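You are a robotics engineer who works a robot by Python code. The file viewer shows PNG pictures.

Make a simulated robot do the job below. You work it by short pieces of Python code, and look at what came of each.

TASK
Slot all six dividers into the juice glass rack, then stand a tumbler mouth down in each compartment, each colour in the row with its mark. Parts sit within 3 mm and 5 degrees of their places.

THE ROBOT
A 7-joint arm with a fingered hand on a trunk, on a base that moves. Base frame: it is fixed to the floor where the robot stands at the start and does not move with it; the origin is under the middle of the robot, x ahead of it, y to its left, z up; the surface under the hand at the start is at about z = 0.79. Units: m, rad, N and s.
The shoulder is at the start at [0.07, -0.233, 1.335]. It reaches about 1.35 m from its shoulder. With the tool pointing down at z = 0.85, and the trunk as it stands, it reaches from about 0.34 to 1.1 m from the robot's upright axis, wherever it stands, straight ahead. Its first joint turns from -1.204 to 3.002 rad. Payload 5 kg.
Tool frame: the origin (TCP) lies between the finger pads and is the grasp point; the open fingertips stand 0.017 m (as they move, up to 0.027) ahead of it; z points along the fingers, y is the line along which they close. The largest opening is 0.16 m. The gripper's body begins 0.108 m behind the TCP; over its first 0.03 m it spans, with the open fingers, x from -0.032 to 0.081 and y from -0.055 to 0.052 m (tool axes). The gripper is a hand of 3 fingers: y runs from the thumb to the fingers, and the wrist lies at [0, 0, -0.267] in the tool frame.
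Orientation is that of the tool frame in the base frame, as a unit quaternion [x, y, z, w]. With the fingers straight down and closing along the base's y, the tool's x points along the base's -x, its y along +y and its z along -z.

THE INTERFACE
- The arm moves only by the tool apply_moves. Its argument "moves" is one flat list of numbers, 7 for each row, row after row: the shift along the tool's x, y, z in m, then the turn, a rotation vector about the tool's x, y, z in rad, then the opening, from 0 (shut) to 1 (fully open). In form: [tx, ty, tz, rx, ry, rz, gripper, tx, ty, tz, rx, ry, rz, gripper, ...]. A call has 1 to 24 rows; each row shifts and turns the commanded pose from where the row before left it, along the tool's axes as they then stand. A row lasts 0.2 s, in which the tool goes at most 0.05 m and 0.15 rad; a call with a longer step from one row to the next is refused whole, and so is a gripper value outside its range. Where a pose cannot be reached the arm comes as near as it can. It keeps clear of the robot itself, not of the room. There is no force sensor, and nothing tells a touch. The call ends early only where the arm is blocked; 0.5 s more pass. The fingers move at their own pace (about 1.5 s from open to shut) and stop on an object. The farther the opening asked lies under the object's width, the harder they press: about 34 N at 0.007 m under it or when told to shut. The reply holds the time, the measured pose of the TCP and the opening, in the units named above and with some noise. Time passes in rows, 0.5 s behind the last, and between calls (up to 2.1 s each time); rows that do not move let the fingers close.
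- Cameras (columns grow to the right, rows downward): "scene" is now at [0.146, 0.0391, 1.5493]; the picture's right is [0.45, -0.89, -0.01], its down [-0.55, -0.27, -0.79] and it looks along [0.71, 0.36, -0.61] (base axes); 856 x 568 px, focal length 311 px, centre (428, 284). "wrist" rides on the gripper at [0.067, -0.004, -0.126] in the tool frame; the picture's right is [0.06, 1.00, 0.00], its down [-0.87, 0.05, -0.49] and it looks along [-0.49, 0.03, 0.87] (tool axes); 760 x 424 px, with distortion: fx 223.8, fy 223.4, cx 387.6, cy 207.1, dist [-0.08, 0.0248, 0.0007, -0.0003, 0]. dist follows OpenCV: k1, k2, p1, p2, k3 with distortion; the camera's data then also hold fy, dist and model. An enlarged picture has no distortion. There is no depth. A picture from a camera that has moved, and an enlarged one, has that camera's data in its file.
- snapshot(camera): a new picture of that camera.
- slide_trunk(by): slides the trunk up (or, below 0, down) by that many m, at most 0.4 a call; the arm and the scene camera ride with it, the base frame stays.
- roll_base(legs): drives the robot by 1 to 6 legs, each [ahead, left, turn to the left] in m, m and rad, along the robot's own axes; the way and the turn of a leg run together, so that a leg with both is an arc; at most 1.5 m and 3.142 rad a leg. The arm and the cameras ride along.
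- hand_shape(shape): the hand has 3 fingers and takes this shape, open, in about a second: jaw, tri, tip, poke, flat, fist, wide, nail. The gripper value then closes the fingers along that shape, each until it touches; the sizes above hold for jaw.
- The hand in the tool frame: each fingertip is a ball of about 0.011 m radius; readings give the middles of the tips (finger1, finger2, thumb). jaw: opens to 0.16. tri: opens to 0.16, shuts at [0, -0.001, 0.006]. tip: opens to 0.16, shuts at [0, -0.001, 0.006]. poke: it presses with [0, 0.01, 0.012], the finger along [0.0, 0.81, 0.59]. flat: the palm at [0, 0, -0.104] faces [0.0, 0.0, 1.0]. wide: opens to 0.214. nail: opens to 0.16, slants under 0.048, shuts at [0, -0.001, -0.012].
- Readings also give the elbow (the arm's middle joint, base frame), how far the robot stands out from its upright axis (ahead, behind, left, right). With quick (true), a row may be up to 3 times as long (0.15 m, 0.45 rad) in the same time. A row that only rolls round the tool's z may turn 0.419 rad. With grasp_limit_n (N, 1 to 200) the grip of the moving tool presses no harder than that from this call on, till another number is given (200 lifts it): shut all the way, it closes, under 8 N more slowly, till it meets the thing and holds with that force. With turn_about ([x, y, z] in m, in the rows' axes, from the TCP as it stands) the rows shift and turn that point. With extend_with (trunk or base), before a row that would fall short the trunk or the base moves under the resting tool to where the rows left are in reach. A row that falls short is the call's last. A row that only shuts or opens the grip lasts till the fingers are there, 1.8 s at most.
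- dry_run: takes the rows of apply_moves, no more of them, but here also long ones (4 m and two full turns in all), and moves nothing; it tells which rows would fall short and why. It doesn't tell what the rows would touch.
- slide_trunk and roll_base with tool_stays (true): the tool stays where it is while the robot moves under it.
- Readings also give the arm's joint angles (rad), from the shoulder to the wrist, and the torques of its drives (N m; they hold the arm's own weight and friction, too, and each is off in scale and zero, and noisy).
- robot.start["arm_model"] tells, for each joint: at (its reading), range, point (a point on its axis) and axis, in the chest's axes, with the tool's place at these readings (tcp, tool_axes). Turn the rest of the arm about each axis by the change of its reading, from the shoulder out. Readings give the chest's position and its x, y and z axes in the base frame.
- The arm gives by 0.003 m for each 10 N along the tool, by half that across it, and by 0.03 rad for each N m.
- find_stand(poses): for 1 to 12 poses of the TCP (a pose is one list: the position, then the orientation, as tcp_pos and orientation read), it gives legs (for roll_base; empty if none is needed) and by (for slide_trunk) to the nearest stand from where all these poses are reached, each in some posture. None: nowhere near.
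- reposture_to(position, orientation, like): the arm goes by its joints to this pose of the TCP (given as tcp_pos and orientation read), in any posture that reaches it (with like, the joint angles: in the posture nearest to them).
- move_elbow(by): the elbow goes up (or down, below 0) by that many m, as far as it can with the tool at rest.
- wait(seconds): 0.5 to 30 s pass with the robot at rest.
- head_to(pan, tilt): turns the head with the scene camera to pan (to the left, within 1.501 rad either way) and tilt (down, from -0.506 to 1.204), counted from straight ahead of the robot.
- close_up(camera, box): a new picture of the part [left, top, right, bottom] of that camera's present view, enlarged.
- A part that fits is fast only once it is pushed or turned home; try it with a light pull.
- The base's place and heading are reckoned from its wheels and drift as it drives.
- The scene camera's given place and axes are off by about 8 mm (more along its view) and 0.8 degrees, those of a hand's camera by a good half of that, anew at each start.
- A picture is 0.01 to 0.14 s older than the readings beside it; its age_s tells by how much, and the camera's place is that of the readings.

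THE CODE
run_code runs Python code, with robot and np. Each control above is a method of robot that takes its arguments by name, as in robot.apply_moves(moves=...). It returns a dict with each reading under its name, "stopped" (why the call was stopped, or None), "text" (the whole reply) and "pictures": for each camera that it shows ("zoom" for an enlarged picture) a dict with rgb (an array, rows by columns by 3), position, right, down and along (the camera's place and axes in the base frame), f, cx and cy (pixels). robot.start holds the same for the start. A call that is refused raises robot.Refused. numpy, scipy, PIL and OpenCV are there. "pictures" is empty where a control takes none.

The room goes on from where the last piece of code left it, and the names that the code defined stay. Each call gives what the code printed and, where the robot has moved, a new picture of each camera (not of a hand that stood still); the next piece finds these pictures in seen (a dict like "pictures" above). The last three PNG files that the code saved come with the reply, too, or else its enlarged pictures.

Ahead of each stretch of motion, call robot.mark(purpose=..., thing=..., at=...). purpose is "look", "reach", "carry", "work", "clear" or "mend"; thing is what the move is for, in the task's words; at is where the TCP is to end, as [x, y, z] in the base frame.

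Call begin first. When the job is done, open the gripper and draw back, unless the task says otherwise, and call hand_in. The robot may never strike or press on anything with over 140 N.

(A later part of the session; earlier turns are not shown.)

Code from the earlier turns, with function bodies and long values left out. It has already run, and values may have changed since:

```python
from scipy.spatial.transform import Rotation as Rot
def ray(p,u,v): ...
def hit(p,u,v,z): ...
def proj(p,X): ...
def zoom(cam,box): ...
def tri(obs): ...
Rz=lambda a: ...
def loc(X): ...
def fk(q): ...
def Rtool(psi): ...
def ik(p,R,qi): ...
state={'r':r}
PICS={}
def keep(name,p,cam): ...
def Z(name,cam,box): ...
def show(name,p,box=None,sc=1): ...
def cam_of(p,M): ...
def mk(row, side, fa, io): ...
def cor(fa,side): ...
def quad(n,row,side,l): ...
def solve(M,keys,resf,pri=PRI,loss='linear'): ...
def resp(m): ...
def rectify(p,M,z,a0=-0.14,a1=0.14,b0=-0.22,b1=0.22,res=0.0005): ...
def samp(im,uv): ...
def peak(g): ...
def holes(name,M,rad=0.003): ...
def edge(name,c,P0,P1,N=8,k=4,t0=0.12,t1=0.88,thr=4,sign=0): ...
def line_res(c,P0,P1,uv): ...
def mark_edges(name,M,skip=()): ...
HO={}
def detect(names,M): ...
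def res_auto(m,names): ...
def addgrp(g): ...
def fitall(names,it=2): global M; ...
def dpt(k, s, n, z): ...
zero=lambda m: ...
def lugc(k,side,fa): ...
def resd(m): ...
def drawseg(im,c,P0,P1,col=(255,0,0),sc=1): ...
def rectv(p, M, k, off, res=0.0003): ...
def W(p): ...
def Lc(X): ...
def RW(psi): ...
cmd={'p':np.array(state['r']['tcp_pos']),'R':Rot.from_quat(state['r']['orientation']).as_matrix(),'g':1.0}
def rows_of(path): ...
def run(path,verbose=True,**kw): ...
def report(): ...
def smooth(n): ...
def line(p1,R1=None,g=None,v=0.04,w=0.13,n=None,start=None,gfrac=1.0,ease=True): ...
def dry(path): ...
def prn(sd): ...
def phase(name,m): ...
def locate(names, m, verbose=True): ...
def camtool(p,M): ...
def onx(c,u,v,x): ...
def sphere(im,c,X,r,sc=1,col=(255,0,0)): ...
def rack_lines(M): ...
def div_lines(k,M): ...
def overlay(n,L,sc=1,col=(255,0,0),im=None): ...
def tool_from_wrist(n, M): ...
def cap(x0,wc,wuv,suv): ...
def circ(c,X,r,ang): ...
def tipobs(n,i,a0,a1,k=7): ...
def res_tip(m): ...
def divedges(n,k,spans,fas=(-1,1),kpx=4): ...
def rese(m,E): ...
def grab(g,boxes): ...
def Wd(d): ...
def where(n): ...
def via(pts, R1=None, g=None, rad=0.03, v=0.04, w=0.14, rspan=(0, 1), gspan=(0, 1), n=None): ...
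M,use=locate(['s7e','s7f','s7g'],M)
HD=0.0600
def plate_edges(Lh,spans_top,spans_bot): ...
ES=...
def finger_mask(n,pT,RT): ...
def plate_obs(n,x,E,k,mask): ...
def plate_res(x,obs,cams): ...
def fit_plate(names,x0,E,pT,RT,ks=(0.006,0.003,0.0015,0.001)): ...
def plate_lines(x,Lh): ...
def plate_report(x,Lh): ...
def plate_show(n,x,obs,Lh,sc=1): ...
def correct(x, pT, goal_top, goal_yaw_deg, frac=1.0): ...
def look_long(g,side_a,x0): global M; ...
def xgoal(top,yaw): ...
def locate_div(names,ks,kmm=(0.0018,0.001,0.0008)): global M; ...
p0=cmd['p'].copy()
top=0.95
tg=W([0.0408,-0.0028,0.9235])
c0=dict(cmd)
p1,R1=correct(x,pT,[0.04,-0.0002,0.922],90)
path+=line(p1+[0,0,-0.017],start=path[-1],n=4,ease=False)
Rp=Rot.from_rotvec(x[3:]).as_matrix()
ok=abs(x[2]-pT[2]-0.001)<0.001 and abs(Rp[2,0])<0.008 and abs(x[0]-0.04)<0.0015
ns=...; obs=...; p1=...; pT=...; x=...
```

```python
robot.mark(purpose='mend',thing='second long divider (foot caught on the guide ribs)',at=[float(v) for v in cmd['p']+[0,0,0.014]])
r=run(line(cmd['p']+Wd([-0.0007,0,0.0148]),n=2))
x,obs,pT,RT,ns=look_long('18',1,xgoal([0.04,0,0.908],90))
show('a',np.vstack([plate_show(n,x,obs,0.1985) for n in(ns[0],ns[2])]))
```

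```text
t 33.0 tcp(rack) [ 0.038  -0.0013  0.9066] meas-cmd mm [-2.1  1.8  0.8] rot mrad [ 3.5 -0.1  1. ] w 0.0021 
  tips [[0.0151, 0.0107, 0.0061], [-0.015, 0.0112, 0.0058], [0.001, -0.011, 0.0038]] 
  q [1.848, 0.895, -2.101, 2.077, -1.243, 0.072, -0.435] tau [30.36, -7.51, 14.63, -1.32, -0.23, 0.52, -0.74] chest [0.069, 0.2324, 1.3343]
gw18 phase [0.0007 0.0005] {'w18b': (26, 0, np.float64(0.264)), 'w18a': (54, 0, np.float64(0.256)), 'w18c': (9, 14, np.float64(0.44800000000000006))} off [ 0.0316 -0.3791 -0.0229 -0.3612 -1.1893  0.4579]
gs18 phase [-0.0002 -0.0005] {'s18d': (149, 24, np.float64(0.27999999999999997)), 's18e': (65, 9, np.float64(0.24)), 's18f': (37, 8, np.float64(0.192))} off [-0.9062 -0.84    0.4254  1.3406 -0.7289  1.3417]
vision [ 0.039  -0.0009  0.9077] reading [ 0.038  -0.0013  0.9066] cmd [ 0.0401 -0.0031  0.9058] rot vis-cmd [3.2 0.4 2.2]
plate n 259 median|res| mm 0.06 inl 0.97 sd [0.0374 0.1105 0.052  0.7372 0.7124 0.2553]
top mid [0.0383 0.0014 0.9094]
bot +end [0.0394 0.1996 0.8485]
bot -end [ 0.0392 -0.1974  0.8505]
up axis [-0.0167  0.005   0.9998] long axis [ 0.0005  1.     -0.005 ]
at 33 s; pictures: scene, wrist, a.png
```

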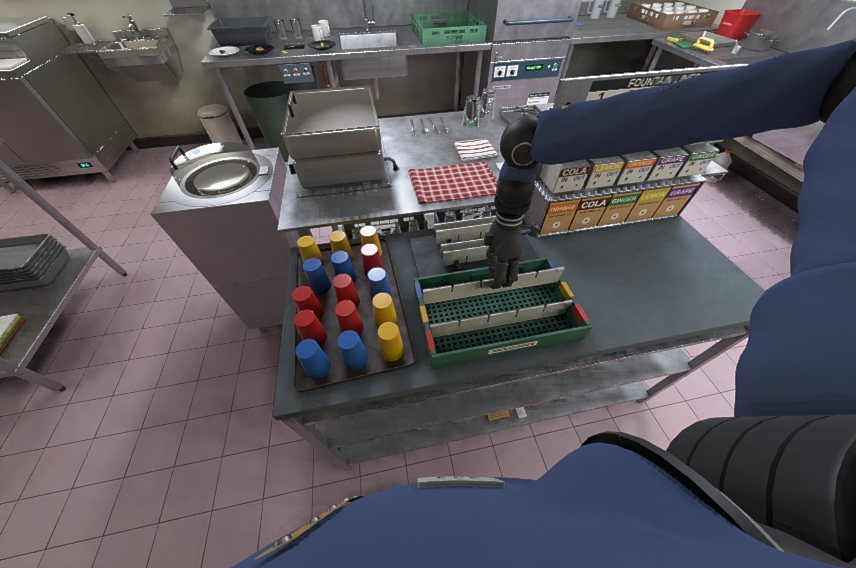

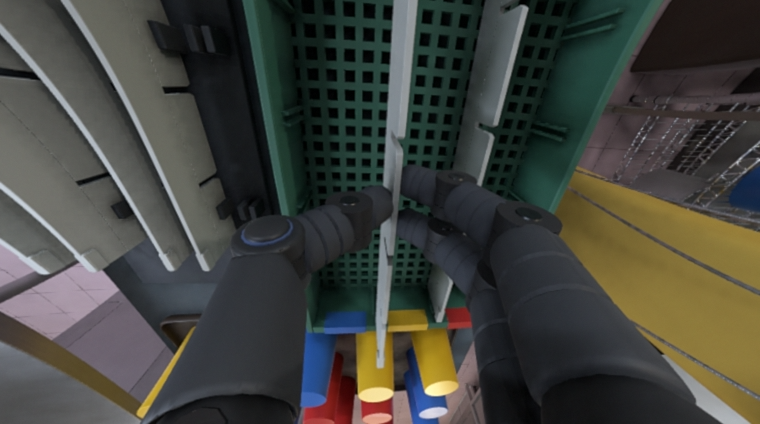

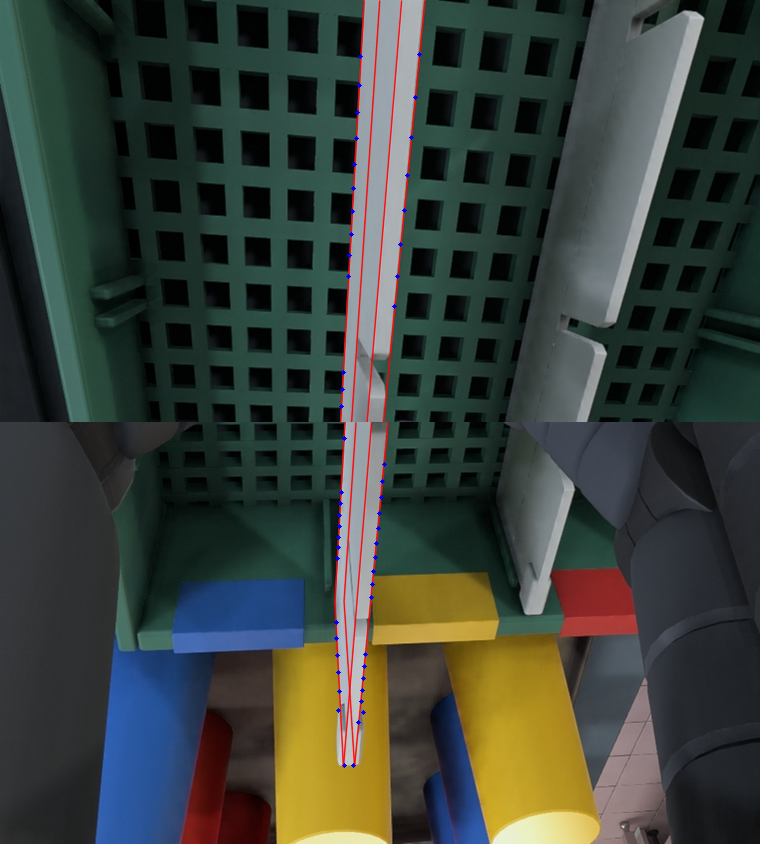

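```python
def foot(x):
    R=Rot.from_rotvec(x[3:]).as_matrix(); return x[:3]+R@np.array([0,0,-HD])
p1,R1=correct(x,pT,[0.0395,0.0006,0.9075],90,frac=0.8)
r=run(line(p1,R1,n=2,ease=False))
x,obs,pT,RT,ns=look_long('19',1,xgoal([0.04,0,0.907],90))
```

```text
t 33.6 tcp(rack) [ 0.0412 -0.0023  0.9042] meas-cmd mm [-0.1  1.6  0.4] rot mrad [ 3.  -1.2  0.5] w 0.0021 
  tips [[0.0151, 0.0107, 0.0061], [-0.015, 0.0112, 0.0058], [0.001, -0.011, 0.0038]] 
  q [1.843, 0.892, -2.101, 2.065, -1.243, 0.082, -0.447] tau [30.63, -6.87, 14.86, -0.77, -0.14, 0.25, -0.65] chest [0.0693, 0.2325, 1.3344]
gw19 phase [-0.0003 -0.0007] {'w19b': (28, 0, np.float64(0.248)), 'w19a': (53, 0, np.float64(0.20800000000000002)), 'w19c': (12, 14, np.float64(0.41600000000000004))} off [ 1.0668  0.9207  1.1845 -0.4642 -2.6935  1.525 ]
gs19 phase [-0.0002 -0.0004] {'s19d': (148, 25, np.float64(0.248)), 's19e': (65, 9, np.float64(0.24)), 's19f': (37, 8, np.float64(0.20800000000000002))} off [-0.9383 -0.9516  0.5675  1.4391 -0.6798  1.3518]
vision [ 0.0409 -0.0021  0.9053] reading [ 0.0412 -0.0023  0.9042] cmd [ 0.0413 -0.0039  0.9038] rot vis-cmd [ 2.  -1.8  2.6]
plate n 260 median|res| mm 0.06 inl 0.98 sd [0.0373 0.1045 0.0508 0.7209 0.706  0.257 ]
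top mid [0.0402 0.0002 0.9069]
bot +end [0.0402 0.1989 0.8473]
bot -end [ 0.0409 -0.1981  0.8465]
up axis [-0.0054 -0.002   1.    ] long axis [-0.0019  1.      0.0019]
at 34 s; pictures: scene, wrist, 158_zoom.png, 159_zoom.png, 160_zoom.png
```

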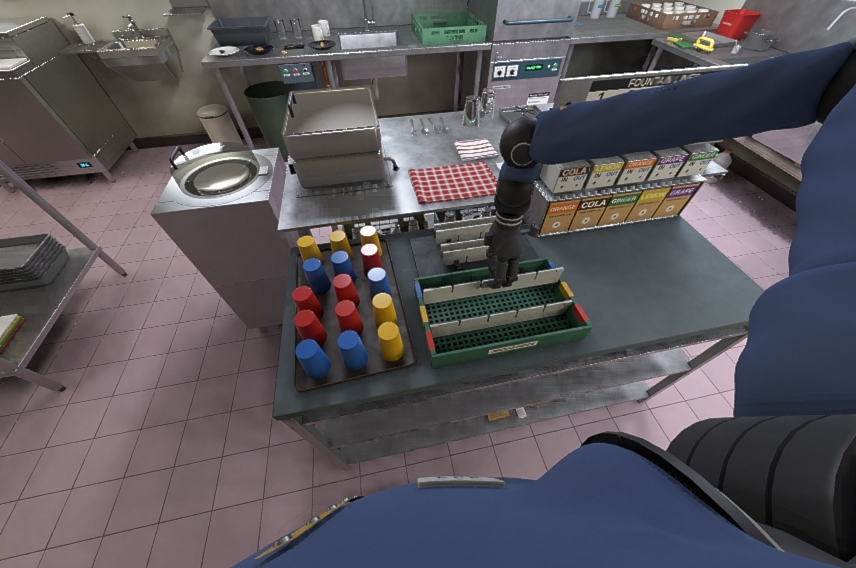

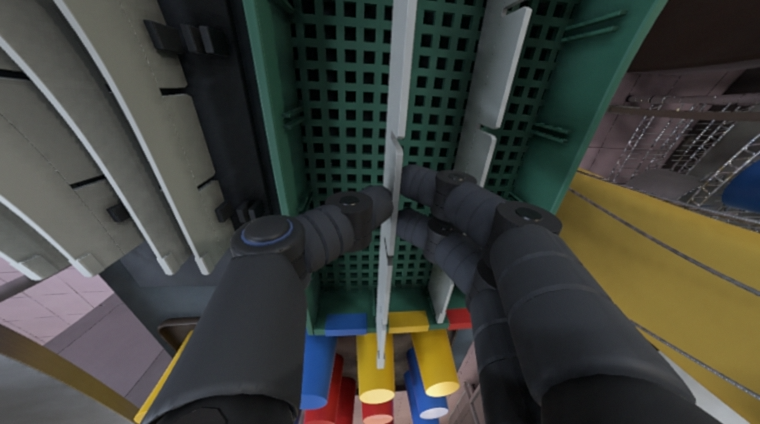

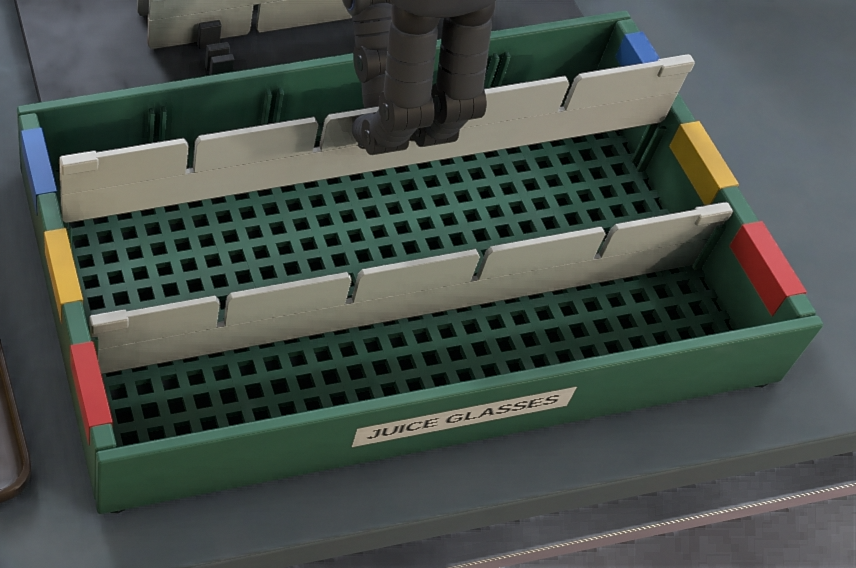

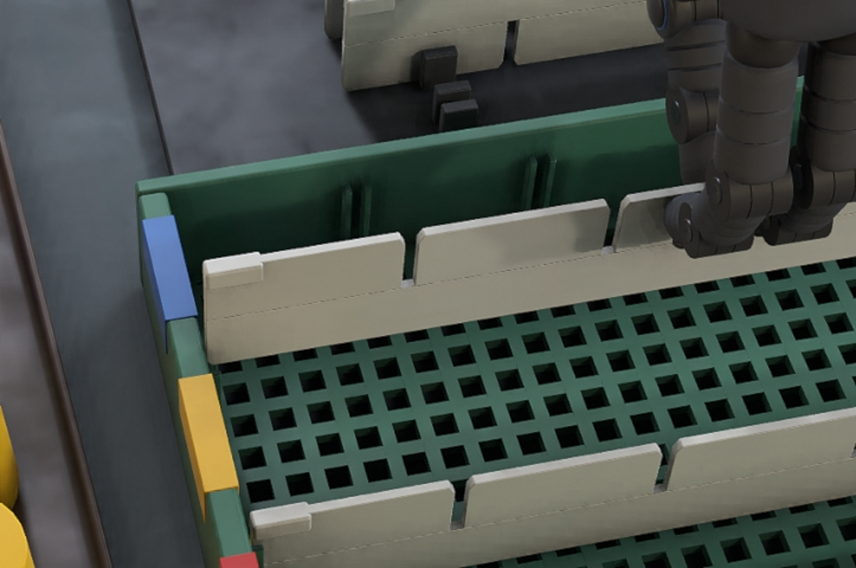

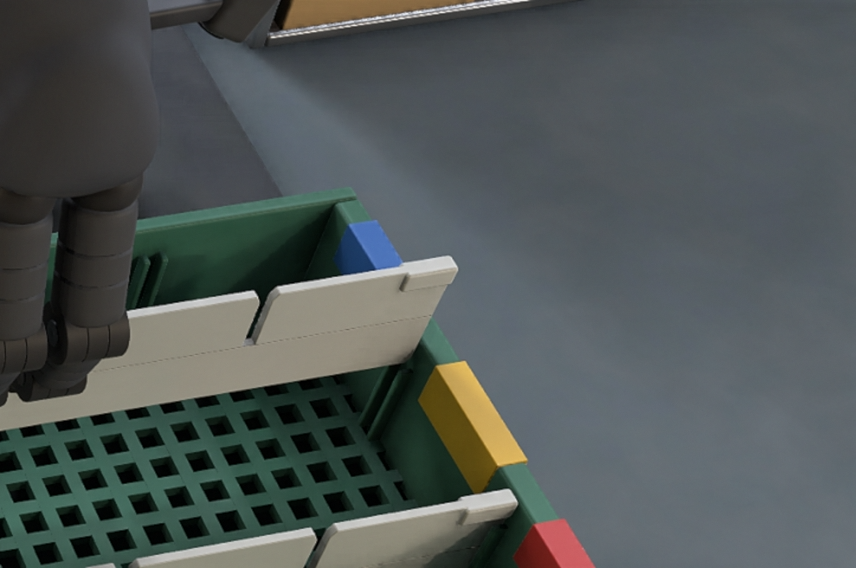

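```python
robot.mark(purpose='carry',thing='second long divider',at=[float(v) for v in W([0.04,-0.002,0.857])])
R1=Rz(-0.0017)@cmd['R']; p1=cmd['p']+Wd([-0.0007,-0.0002,-0.0003])
path=[(p1,R1,0.)]; path+=line(p1+[0,0,-0.006],start=path[-1],n=3,ease=False)
r=run(path)
x,obs,pT,RT,ns=look_long('20',1,xgoal([0.04,0,0.901],90))
def ends(x,Lh):
    R=Rot.from_rotvec(x[3:]).as_matrix(); return np.array([x[:3]+R@np.array([s*Lh,0,-HD]) for s in(1,-1)])
ok=ends(x,0.1985)[:,2].max()<0.8432
print('entered',ok)
if ok:
    p1=cmd['p']+Wd([(0.04-x[0])*0.7,-x[1]*0.7-0.0003,-(x[2]-0.8591)-0.003])
    r=run(line(p1,n=6))
    x,obs,pT,RT,ns=look_long('21',1,xgoal([0.04,0,0.8592],90))
show('a',np.vstack([plate_show(n,x,obs,0.1985) for n in ns[4:]]))
```

```text
t 34.7 tcp(rack) [ 0.0401 -0.0023  0.898 ] meas-cmd mm [-0.5  1.8  0.5] rot mrad [ 2.5 -3.9  1.1] w 0.0021 
  tips [[0.0151, 0.0107, 0.0061], [-0.015, 0.0112, 0.0058], [0.001, -0.011, 0.0038]] 
  q [1.833, 0.892, -2.103, 2.061, -1.237, 0.073, -0.449] tau [30.9, -6.98, 14.79, -0.57, -0.27, 0.36, -0.73] chest [0.0692, 0.2324, 1.3345]
gw20 phase [ 0.001  -0.0001] {'w20b': (17, 0, np.float64(0.22400000000000003)), 'w20a': (45, 0, np.float64(0.2)), 'w20c': (15, 14, np.float64(0.42400000000000004))} off [ 0.2234  0.3078  0.8784 -1.22   -0.1908 -0.7526]
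gs20 phase [-0.0001 -0.0004] {'s20d': (149, 25, np.float64(0.31200000000000006)), 's20e': (65, 9, np.float64(0.24)), 's20f': (37, 9, np.float64(0.192))} off [-0.9992 -0.9566  0.473   1.4509 -0.7292  1.3898]
vision [ 0.0406 -0.0027  0.8991] reading [ 0.0401 -0.0023  0.898 ] cmd [ 0.0406 -0.0041  0.8975] rot vis-cmd [ 2.1 -2.2  3.6]
plate n 259 median|res| mm 0.07 inl 0.98 sd [0.0375 0.0967 0.052  0.7493 0.7117 0.256 ]
top mid [ 0.0399 -0.0003  0.9008]
bot +end [0.0401 0.1983 0.8413]
bot -end [ 0.0406 -0.1987  0.8403]
up axis [-0.0068 -0.0025  1.    ] long axis [-0.0013  1.      0.0025]
entered True
t 36.1 tcp(rack) [ 0.0405 -0.0033  0.8565] meas-cmd mm [-0.2  0.9  3.7] rot mrad [ 2.5 -3.9  1.1] w 0.0021 
  tips [[0.0151, 0.0107, 0.0061], [-0.015, 0.0112, 0.0058], [0.0003, -0.0108, 0.0036]] 
  q [1.773, 0.88, -2.128, 2.032, -1.189, 0.023, -0.466] tau [28.17, -5.84, 12.74, -0.49, 0.23, 0.26, -0.72] chest [0.0681, 0.234, 1.3355]
gw21 phase [ 0.0008 -0.0007] {'w21b': (22, 0, np.float64(0.20800000000000002)), 'w21a': (40, 0, np.float64(0.27999999999999997)), 'w21c': (33, 11, np.float64(0.488))} off [ 0.0389  0.7159  0.0873 -1.0754  1.3801  0.1258]
gs21 phase [-0.     -0.0004] {'s21d': (125, 27, np.float64(0.296)), 's21e': (47, 9, np.float64(0.264)), 's21f': (20, 11, np.float64(0.248))} off [-0.8653 -1.2343  0.5156  1.7514 -0.5822  1.4353]
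vision [ 0.0402 -0.0029  0.8569] reading [ 0.0405 -0.0033  0.8565] cmd [ 0.0407 -0.0042  0.8528] rot vis-cmd [ 1.1 -2.5  3.3]
plate n 206 median|res| mm 0.06 inl 0.97 sd [0.0381 0.1727 0.0572 0.8078 0.7598 0.26  ]
top mid [ 0.0395 -0.0004  0.8591]
bot +end [0.0398 0.1981 0.7991]
bot -end [ 0.0398 -0.1989  0.7991]
up axis [-0.0057 -0.      1.    ] long axis [-0.  1.  0.]
at 36 s; pictures: scene, wrist, a.png
```

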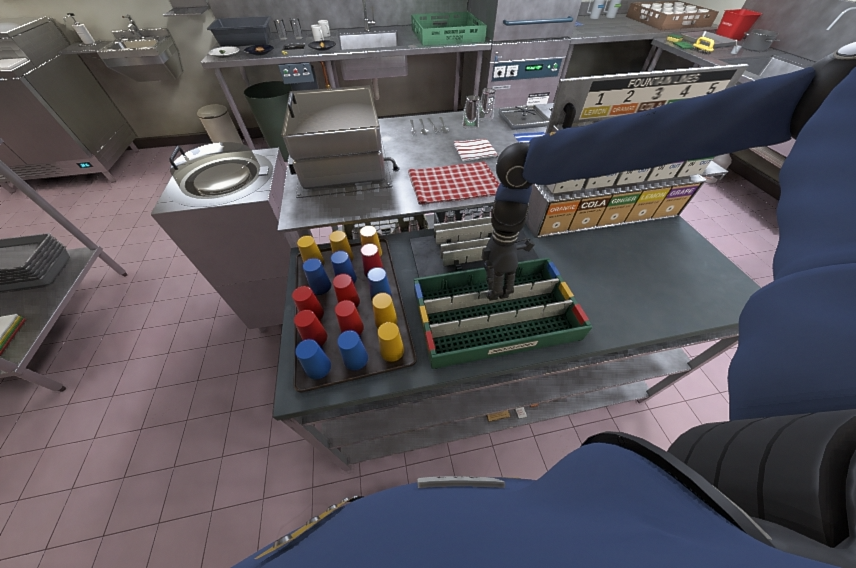

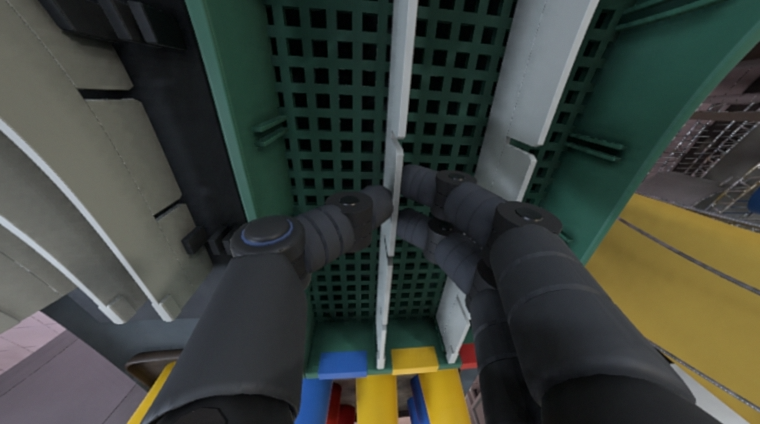

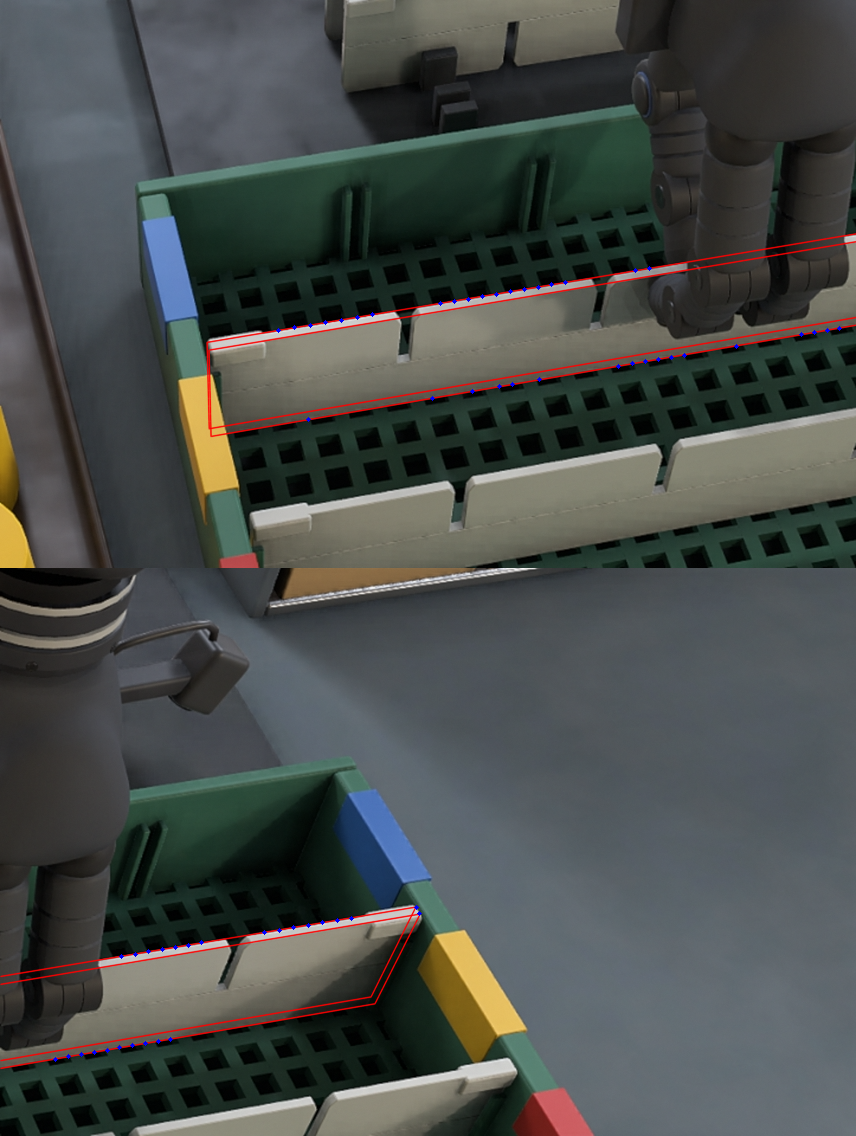

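```python
def Rgrip(psi,tilt=0.06):
    return RW(psi)@Rot.from_rotvec([-tilt,0,0]).as_matrix()
print('check tilt',Rot.from_matrix(cmd['R']@Rgrip(-90,0).T).as_rotvec()@Rz(M['th']),Rot.from_matrix(Rgrip(-90)@Rgrip(-90,0).T).as_rotvec()@Rz(M['th']))
def release(thing,w=0.013):
    robot.mark(purpose='clear',thing=thing,at=[float(v) for v in cmd['p']+[0,0,0.04]])
    return run([(cmd['p']+[0,0,0.002],cmd['R'],w/0.16)]*2,verbose=False)
def reach_div(k,thing,g,others,off=-0.001,w=0.009,bias=(-0.0012,0.002,0.002)):
    tg=W(np.array([M[k+'a']+off,M[k+'b'],0.8612])-bias)
    robot.mark(purpose='reach',thing=thing,at=[float(v) for v in W([M[k+'a'],M[k+'b'],0.859])])
    p0=cmd['p'].copy(); top=0.925; pre=tg+[0,0,0.018]; g0=cmd['g']
    path=via([np.r_[p0[:2],top],np.r_[tg[:2],top],pre],R1=Rgrip(-90),rad=[0.045,0.035],v=0.045,rspan=(0.1,0.9))
    path=[(p,R,(g0 if i<len(path)//2 else w/0.16)) for i,(p,R,_) in enumerate(path)]
    path+=line(tg,start=path[-1],n=3)
    run(path)
    ns=grab(g,[('wrist',[320,150,470,250]),('wrist',[250,250,560,400]),('wrist',[250,0,520,150])])
    locate_div(ns,others); pT,RT=where(ns[0])
    print('tips',[pT+RT@np.array(t) for t in state['r']['fingertips']],k,M[k+'a'],M[k+'b'])
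    L=sum([div_lines(q,M) for q in others],[])
    show('a',np.vstack([overlay(n,L) for n in(ns[2],ns[0],ns[1])]))
    return pT,RT
release('second long divider')
pT,RT=reach_div('S1','first short divider','22',['S1','S2','S3','S4'])
```

```text
check tilt [ 0.0091  0.0909 -0.0009] [-0.    0.06  0.  ]
t 39.7 tcp(rack) [ 0.2118 -0.0183  0.8604] meas-cmd mm [-1.3 -0.4  1.2] rot mrad [-3.8  3.7 -1.1] w 0.0078 
  tips [[0.015, 0.0151, 0.0067], [-0.015, 0.0149, 0.006], [0.0009, -0.0155, 0.0056]] 
  q [1.747, 0.714, -2.108, 1.614, -1.187, 0.155, -0.688] tau [38.12, -3.61, 15.08, -2.24, -0.21, 0.06, -0.7] chest [0.0701, 0.2337, 1.3371]
gw22 82 med px 0.19 off [ 1.234   0.5559 -1.132   0.8852 -0.5107  1.435 ]
vision [ 0.2117 -0.0173  0.8608] reading [ 0.2118 -0.0183  0.8604] cmd [ 0.213  -0.018   0.8592] rot vis-cmd [-2.1  2.   2.2]
tips [array([ 0.1963, -0.0323,  0.8551]), array([ 0.1965, -0.0023,  0.8557]), array([ 0.2269, -0.0182,  0.8543])] S1 0.2128446830111158 -0.01597913207459396
at 40 s; pictures: scene, wrist, a.png
```

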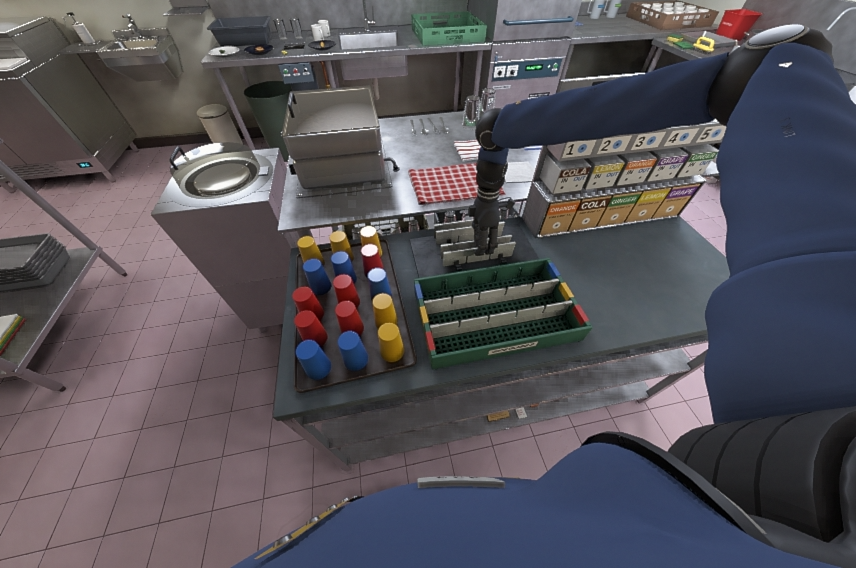

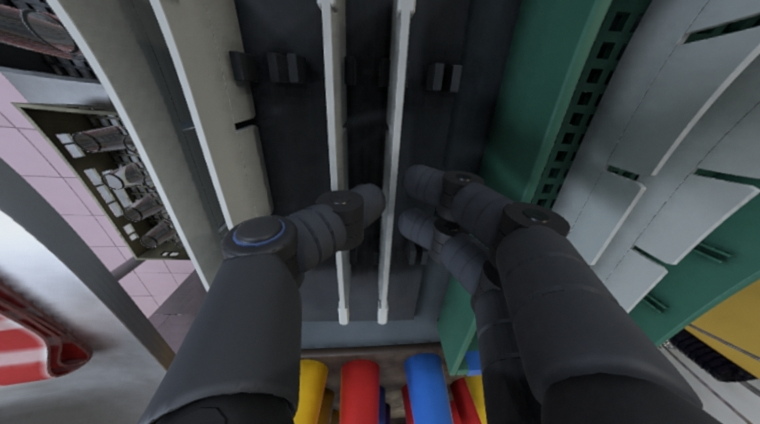

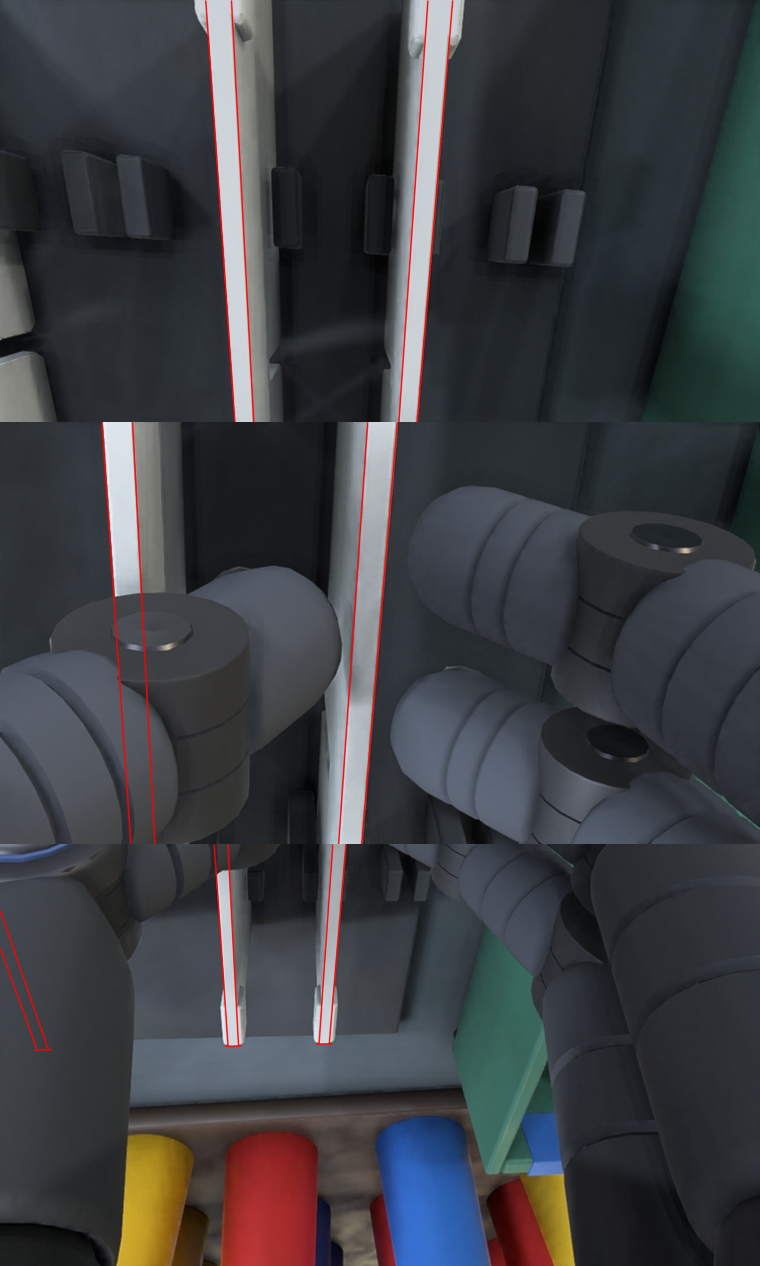

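```python
def pinch(k,pT,depth_tcp=0.858):
    d=np.array([M[k+'a']-0.0003,M[k+'b'],depth_tcp])-pT
    p1=cmd['p']+Wd(d); R_=cmd['R']
    r=run([(p1,R_,0.0048/0.16),(p1,R_,0.0048/0.16),(p1,R_,0.0)],grasp_limit_n=15)
    return r
def look_short(g,b,x0,ks=(0.004,0.002,0.001)):
    global M
    c=cam_of(PICS['s19d'],M); sc=dict(c); sc.update(f=311.1,cx=428.,cy=284.)
    u=proj(sc,np.array([[0.12,b,0.93],[-0.12,b,0.83],[-0.12,b,0.93],[0.12,b,0.83]])); lo,hi=u.min(0),u.max(0); mid=(lo+hi)/2; hh=(hi[1]-lo[1])/2+8
    ns=grab(g,[('wrist',[320,0,480,165]),('wrist',[150,0,380,160]),('wrist',[410,0,640,160]),('wrist',[300,235,480,350]),('scene',[410,255,600,381]),('scene',[mid[0]-hh*1.5,mid[1]-hh,mid[0]+hh*1.5,mid[1]+hh])])
    w=[n for n in ns if n[0]=='w']; s=[n for n in ns if n[0]=='s']
    M,_=locate(w,M,verbose=False); M,_=locate(s,M,verbose=False)
    print({n:len(HO[n]) for n in ns},'off',[np.round(np.array([M[f'{PICS[n]["grp"]}_{i}'] for i in range(6)])*1000,1) for n in(w[0],s[0])])
    pT,RT=where(w[1]); x,obs=fit_plate([w[0],w[3]]+s,x0,ES,pT,RT,ks=ks); plate_report(x,0.1185)
    return x,obs,pT,RT,ns
def show_short(x,obs,ns):
    show('a',np.vstack([plate_show(n,x,obs,0.1185) for n in(ns[0],ns[3])])); show('b',plate_show(ns[5],x,obs,0.1185))
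def carry_short(b,thing,tilt=0.065,bias=(-0.0005,0.001,0.001)):
    robot.mark(purpose='carry',thing=thing,at=[float(v) for v in W([0,b,0.858])])
    p0=cmd['p'].copy(); top=0.955; tg=W(np.array([0,b,0.9265])-bias)
    path=line(p0+[0,0,0.02],n=2,ease=False); c0=dict(cmd); cmd['p']=path[-1][0]
    L1=top-cmd['p'][2]; L2=np.linalg.norm((tg-p0)[:2]); L3=top-tg[2]; S=L1+L2+L3
    path+=via([np.r_[p0[:2],top],np.r_[tg[:2],top],tg],R1=Rgrip(0,tilt),rad=[0.025,0.025],v=0.04,w=0.148,rspan=((L1-0.02)/S,1-(L3-0.02)/S))
    cmd.update(c0); print(len(path)); return run(path)
pinch('S1',pT)
r=state['r']; assert 0.0005<r['gripper_width']<0.006
carry_short(-0.12,'first short divider')
x,obs,pT,RT,ns=look_short('23',-0.12,xgoal([0,-0.12,0.9275],0),ks=(0.005,0.003,0.002,0.001)); show_short(x,obs,ns)
```

```text
t 40.9 tcp(rack) [ 0.2125 -0.0165  0.8576] meas-cmd mm [-1.4  0.2  1.2] rot mrad [-3.8  3.7 -1.1] w 0.0013 
  tips [[0.0145, 0.0107, 0.0066], [-0.0148, 0.0092, 0.0056], [-0.0003, -0.0123, 0.0041]] 
  q [1.742, 0.71, -2.108, 1.609, -1.183, 0.154, -0.688] tau [37.25, -4.31, 15.07, -1.49, -0.19, 0.11, -0.69] chest [0.07, 0.2337, 1.337]
20
t 45.4 tcp(rack) [ 0.0005 -0.1203  0.9269] meas-cmd mm [0.  0.7 1.4] rot mrad [-0.5 -3.5 -4.5] w 0.0003 
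  tips [[0.0145, 0.0107, 0.0066], [-0.0148, 0.0092, 0.0056], [-0.0001, -0.0112, 0.0037]] 
  q [2.047, 1.084, -2.299, 2.171, -1.26, -0.028, -2.126] tau [25.22, -15.48, 13.82, -1.11, -0.12, -0.06, -0.75] chest [0.0681, 0.2331, 1.3328]
{'w23a': 62, 'w23b': 90, 'w23c': 14, 'w23d': 0, 's23e': 105, 's23f': 73} off [array([ 2.1,  0.9,  1.4,  1.2, -1.1, -0.6]), array([-0.1,  0.3, -0.2, -0.1, -0.2,  0.5])]
vision [ 0.0013 -0.1206  0.9272] reading [ 0.0005 -0.1203  0.9269] cmd [ 0.0005 -0.121   0.9255] rot vis-cmd [-0.9 -2.  -3.7]
plate n 115 median|res| mm 0.07 inl 0.98 sd [0.1156 0.0628 0.1272 1.142  1.4792 0.5264]
top mid [ 0.0004 -0.1209  0.9292]
bot +end [ 0.1191 -0.1202  0.8695]
bot -end [-0.1179 -0.1193  0.8689]
up axis [-0.0024 -0.0204  0.9998] long axis [ 1.     -0.0038  0.0024]
at 45 s; pictures: scene, wrist, a.png, b.png
```

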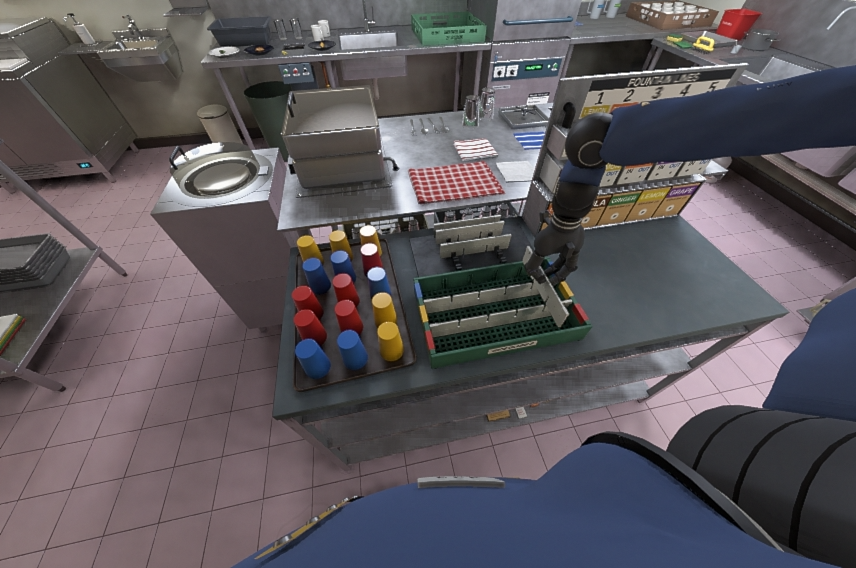

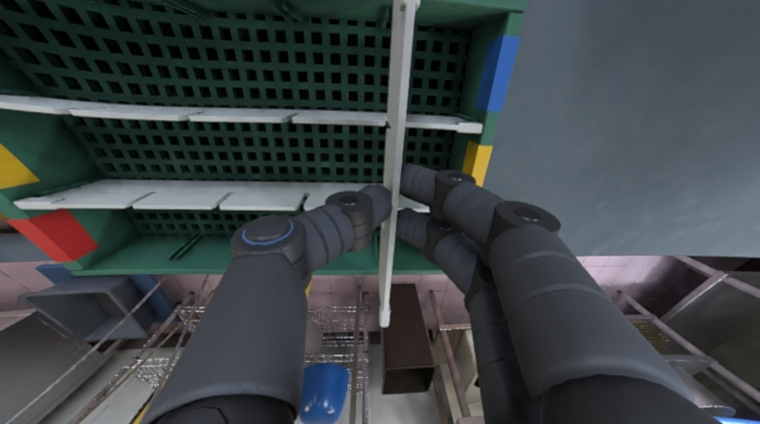

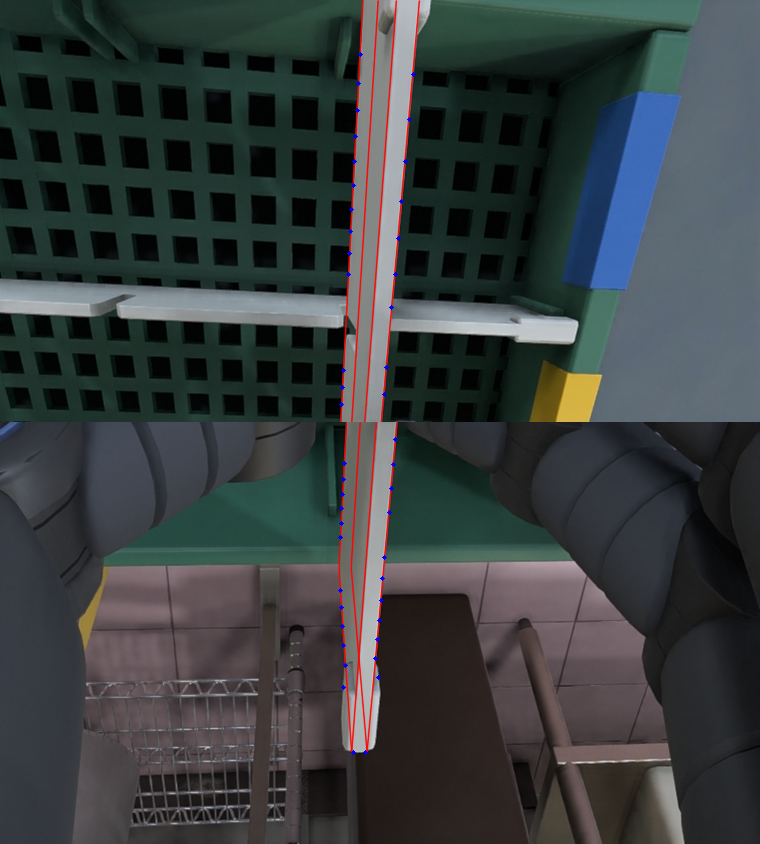

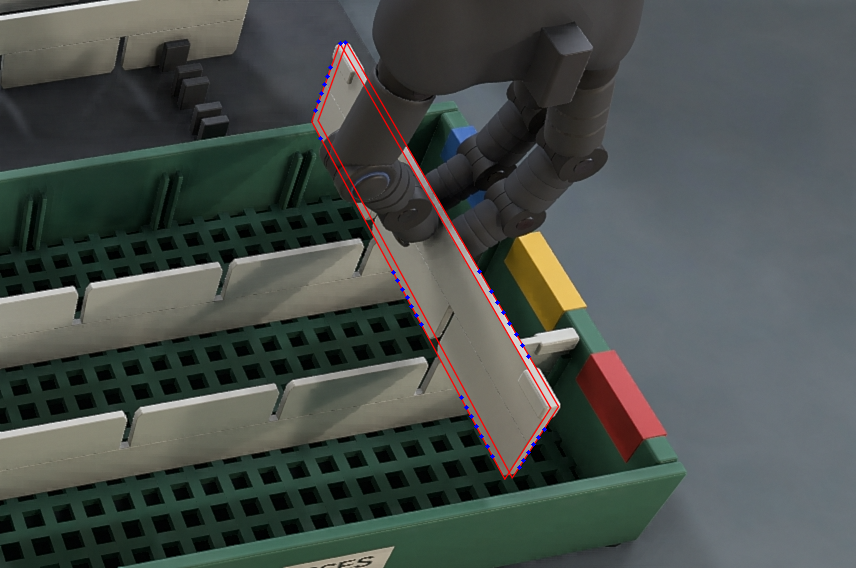

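```python
gid=[23]
def nxt(): gid[0]+=1; return str(gid[0])
def step_short(b,zfoot,frac=1.0,tfrac=1.0,da=0.0,db=0.0):
    global x,obs,pT,RT,ns
    f=foot(x); z0=f[2]; first=min(0.002,(z0-zfoot)*0.3)
    gt=np.array([f[0]+(0+da-f[0])*tfrac,f[1]+(b+db-f[1])*tfrac,z0-first])
    R=Rot.from_rotvec(x[3:]).as_matrix(); dR=Rot.from_rotvec(-x[3:]*frac).as_matrix(); Q=Rz(M['th'])
    pnew=gt+dR@(pT-f); p1=cmd['p']+Q@(pnew-pT); R1=Q@dR@Q.T@cmd['R']
    path=[(p1,R1,0.)]; rest=z0-first-zfoot
    path+=line(p1+[0,0,-rest],start=path[-1],n=max(2,int(np.ceil(rest/0.006))),ease=rest>0.02)
    run(path,verbose=False)
    x,obs,pT,RT,ns=look_short(nxt(),b,xgoal([0,b,zfoot+HD],0),ks=(0.005,0.003,0.0015,0.001))
    print('  tau',state['r']['joint torques'],'tips',state['r']['fingertips']); return ends(x,0.1185)
e=step_short(-0.12,0.8625)
if abs(e[:,0].mean())<0.0018: e=step_short(-0.12,0.8478,frac=0.7,tfrac=0.8)
show_short(x,obs,ns)
```

```text
{'w24a': 60, 'w24b': 85, 'w24c': 13, 'w24d': 0, 's24e': 106, 's24f': 72} off [array([ 2.9, -0.2, -0. , -0.5,  0.3, -0.1]), array([-0. ,  0.5, -0.1, -0.2, -0.1,  0.4])]
vision [-0.0008 -0.1196  0.92  ] reading [-0.0006 -0.1203  0.919 ] cmd [ 0.0001 -0.1201  0.9188] rot vis-cmd [3.2 0.5 1.2]
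plate n 122 median|res| mm 0.08 inl 0.98 sd [0.1188 0.0634 0.1416 1.1146 1.6491 0.5713]
top mid [-0.0017 -0.1199  0.9221]
bot +end [ 0.1167 -0.1189  0.8619]
bot -end [-0.1203 -0.1202  0.8623]
up axis [ 0.0017 -0.0046  1.    ] long axis [ 1.      0.0053 -0.0017]
  tau [25.82, -15.75, 14.48, -1.16, -0.34, 0.08, -0.67] tips [[0.0145, 0.0107, 0.0066], [-0.0148, 0.0092, 0.0056], [-0.0001, -0.0112, 0.0037]]
{'w25a': 53, 'w25b': 78, 'w25c': 13, 'w25d': 0, 's25e': 104, 's25f': 69} off [array([ 1.8,  1.3, -0.6, -0.7, -1.6,  0. ]), array([-0.3,  0.3, -0.2,  0. , -0.5,  0.4])]
vision [ 0.0009 -0.1195  0.9073] reading [-0.0005 -0.119   0.9077] cmd [ 0.0014 -0.1203  0.9045] rot vis-cmd [-3.1 -4.4  4.8]
plate n 124 median|res| mm 0.07 inl 0.98 sd [0.1295 0.0689 0.1635 1.1324 1.8613 0.6219]
top mid [-0.     -0.1198  0.9095]
bot +end [ 0.1187 -0.1194  0.85  ]
bot -end [-0.1183 -0.1207  0.849 ]
up axis [-0.0044  0.0051  1.    ] long axis [1.     0.0055 0.0043]
  tau [26.19, -14.12, 14.16, -0.62, -0.58, 0.15, -0.61] tips [[0.0145, 0.0107, 0.0066], [-0.0148, 0.0092, 0.0056], [-0.0001, -0.0112, 0.0037]]
at 48 s; pictures: scene, wrist, a.png, b.png
```

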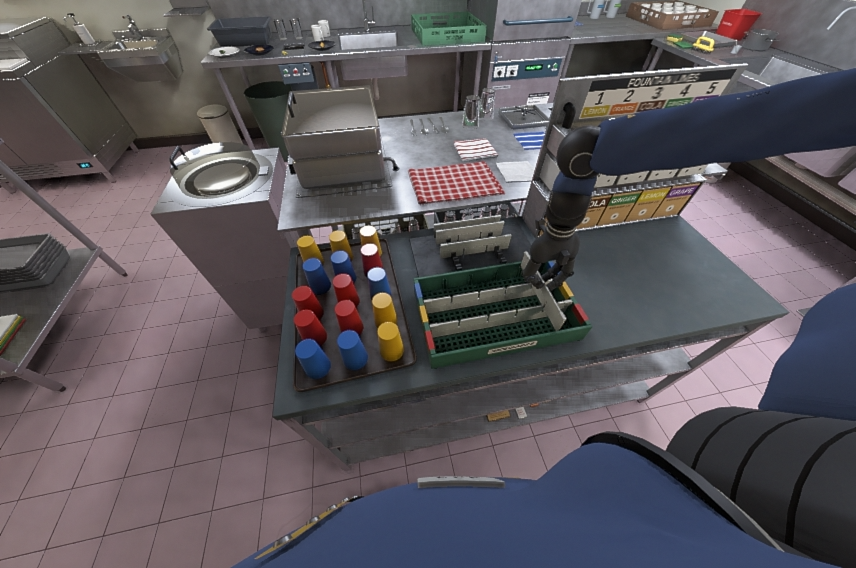

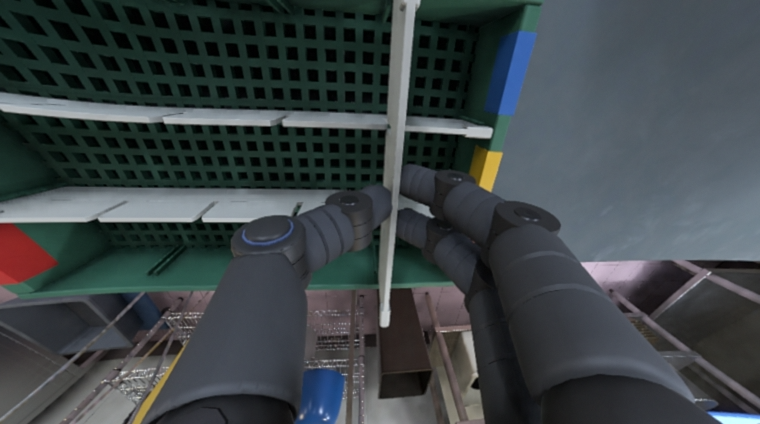

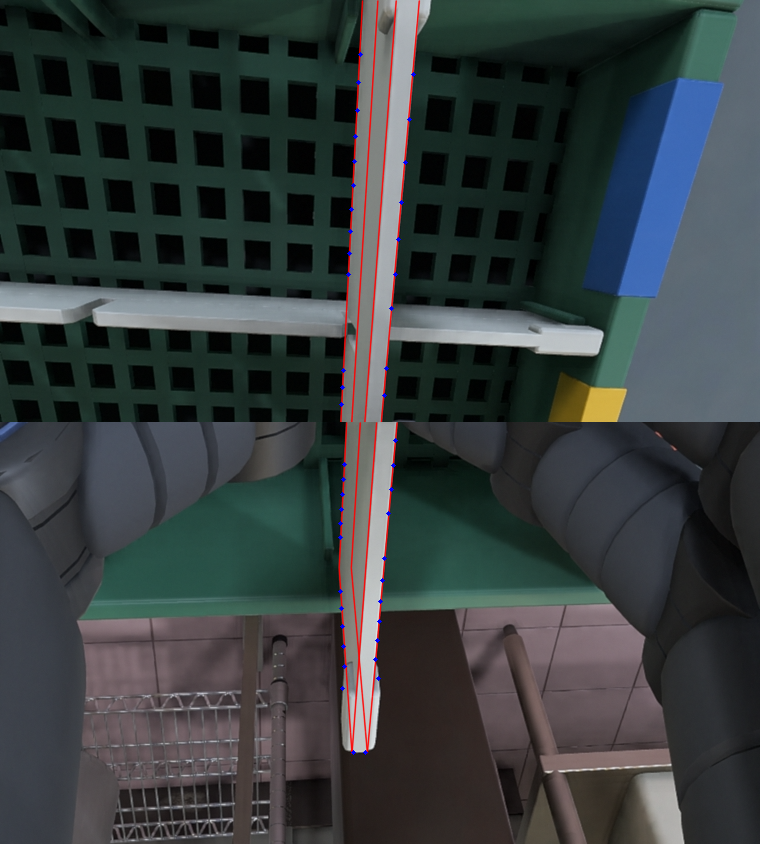

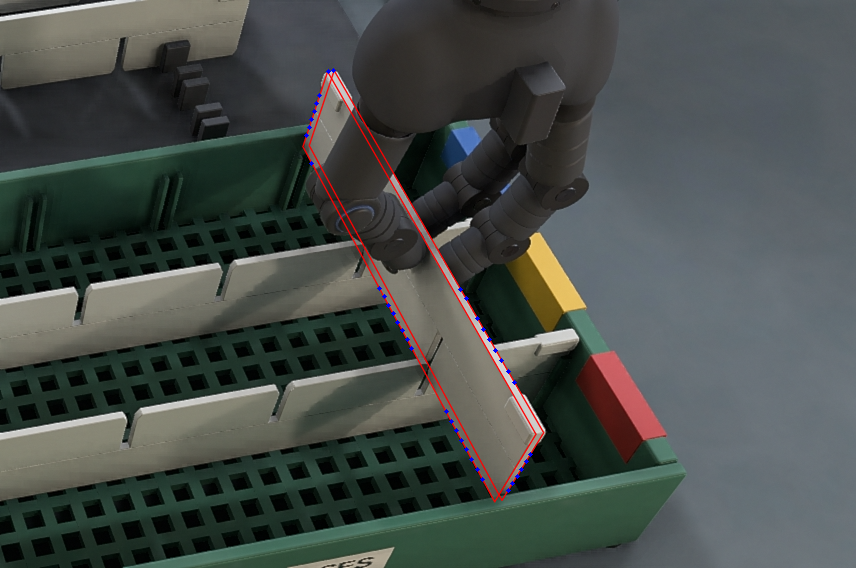

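```python
def down_short(b,dz,d=(0,0),dyaw=0.,n=3,ease=False):
    global x,obs,pT,RT,ns
    z1=x[2]-dz; R1=Rz(dyaw)@cmd['R']; p1=cmd['p']+Wd([d[0],d[1],-min(0.001,dz/4)])
    path=[(p1,R1,0.)]; path+=line(np.r_[p1[:2],cmd['p'][2]-dz],start=path[-1],n=n,ease=ease)
    run(path,verbose=False)
    x,obs,pT,RT,ns=look_short(nxt(),b,xgoal([0,b,max(z1,0.8591)],0),ks=(0.005,0.003,0.0015,0.001))
    print('  tau',state['r']['joint torques'],'tips',state['r']['fingertips']); return ends(x,0.1185)
e=down_short(-0.12,0.0085,dyaw=-0.005)
if e[:,2].max()<0.8435:
    f=foot(x); e=down_short(-0.12,f[2]-0.8225,d=(-f[0]*0.6,(-0.12-f[1])*0.6),n=4)
show_short(x,obs,ns)
```

```text
{'w26a': 43, 'w26b': 59, 'w26c': 9, 'w26d': 1, 's26e': 101, 's26f': 69} off [array([ 2.4,  0.8, -0.3,  1.2, -1.8,  0.7]), array([-0. ,  0.2,  0. ,  0.1, -0.1,  0.3])]
vision [ 0.0016 -0.1195  0.897 ] reading [ 0.0008 -0.12    0.8968] cmd [ 0.0014 -0.1203  0.896 ] rot vis-cmd [-1.4 -2.6  1.4]
plate n 117 median|res| mm 0.06 inl 0.98 sd [0.1381 0.0626 0.162  1.0691 1.9119 0.5265]
top mid [ 0.0006 -0.1199  0.8991]
bot +end [ 0.1193 -0.12    0.8395]
bot -end [-0.1177 -0.1198  0.8388]
up axis [-0.0032  0.0011  1.    ] long axis [ 1.     -0.0011  0.0032]
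  tau [26.98, -13.6, 14.89, 0.43, -0.31, -0.28, -0.71] tips [[0.0145, 0.0107, 0.0066], [-0.0148, 0.0092, 0.0056], [-0.0001, -0.0112, 0.0037]]
{'w27a': 39, 'w27b': 43, 'w27c': 10, 'w27d': 2, 's27e': 94, 's27f': 64} off [array([ 2.8,  1.1,  1. ,  1. , -0.6, -0.8]), array([-0.2,  0.2, -0.1,  0.2, -0.4,  0.5])]
vision [ 0.0011 -0.1196  0.8825] reading [ 0.0012 -0.12    0.8817] cmd [ 0.001  -0.1203  0.8793] rot vis-cmd [-2.7 -1.9  1.2]
plate n 87 median|res| mm 0.05 inl 0.98 sd [0.2043 0.0618 0.149  1.1832 1.9361 0.6045]
top mid [ 0.0001 -0.12    0.8846]
bot +end [ 0.1188 -0.1201  0.825 ]
bot -end [-0.1182 -0.1202  0.8242]
up axis [-0.0033  0.0033  1.    ] long axis [1.     0.0004 0.0033]
  tau [26.36, -11.77, 13.81, -0.27, -0.25, -0.05, -0.72] tips [[0.0145, 0.0107, 0.0066], [-0.0148, 0.0092, 0.0056], [-0.0001, -0.0112, 0.0037]]
at 50 s; pictures: scene, wrist, a.png, b.png
```

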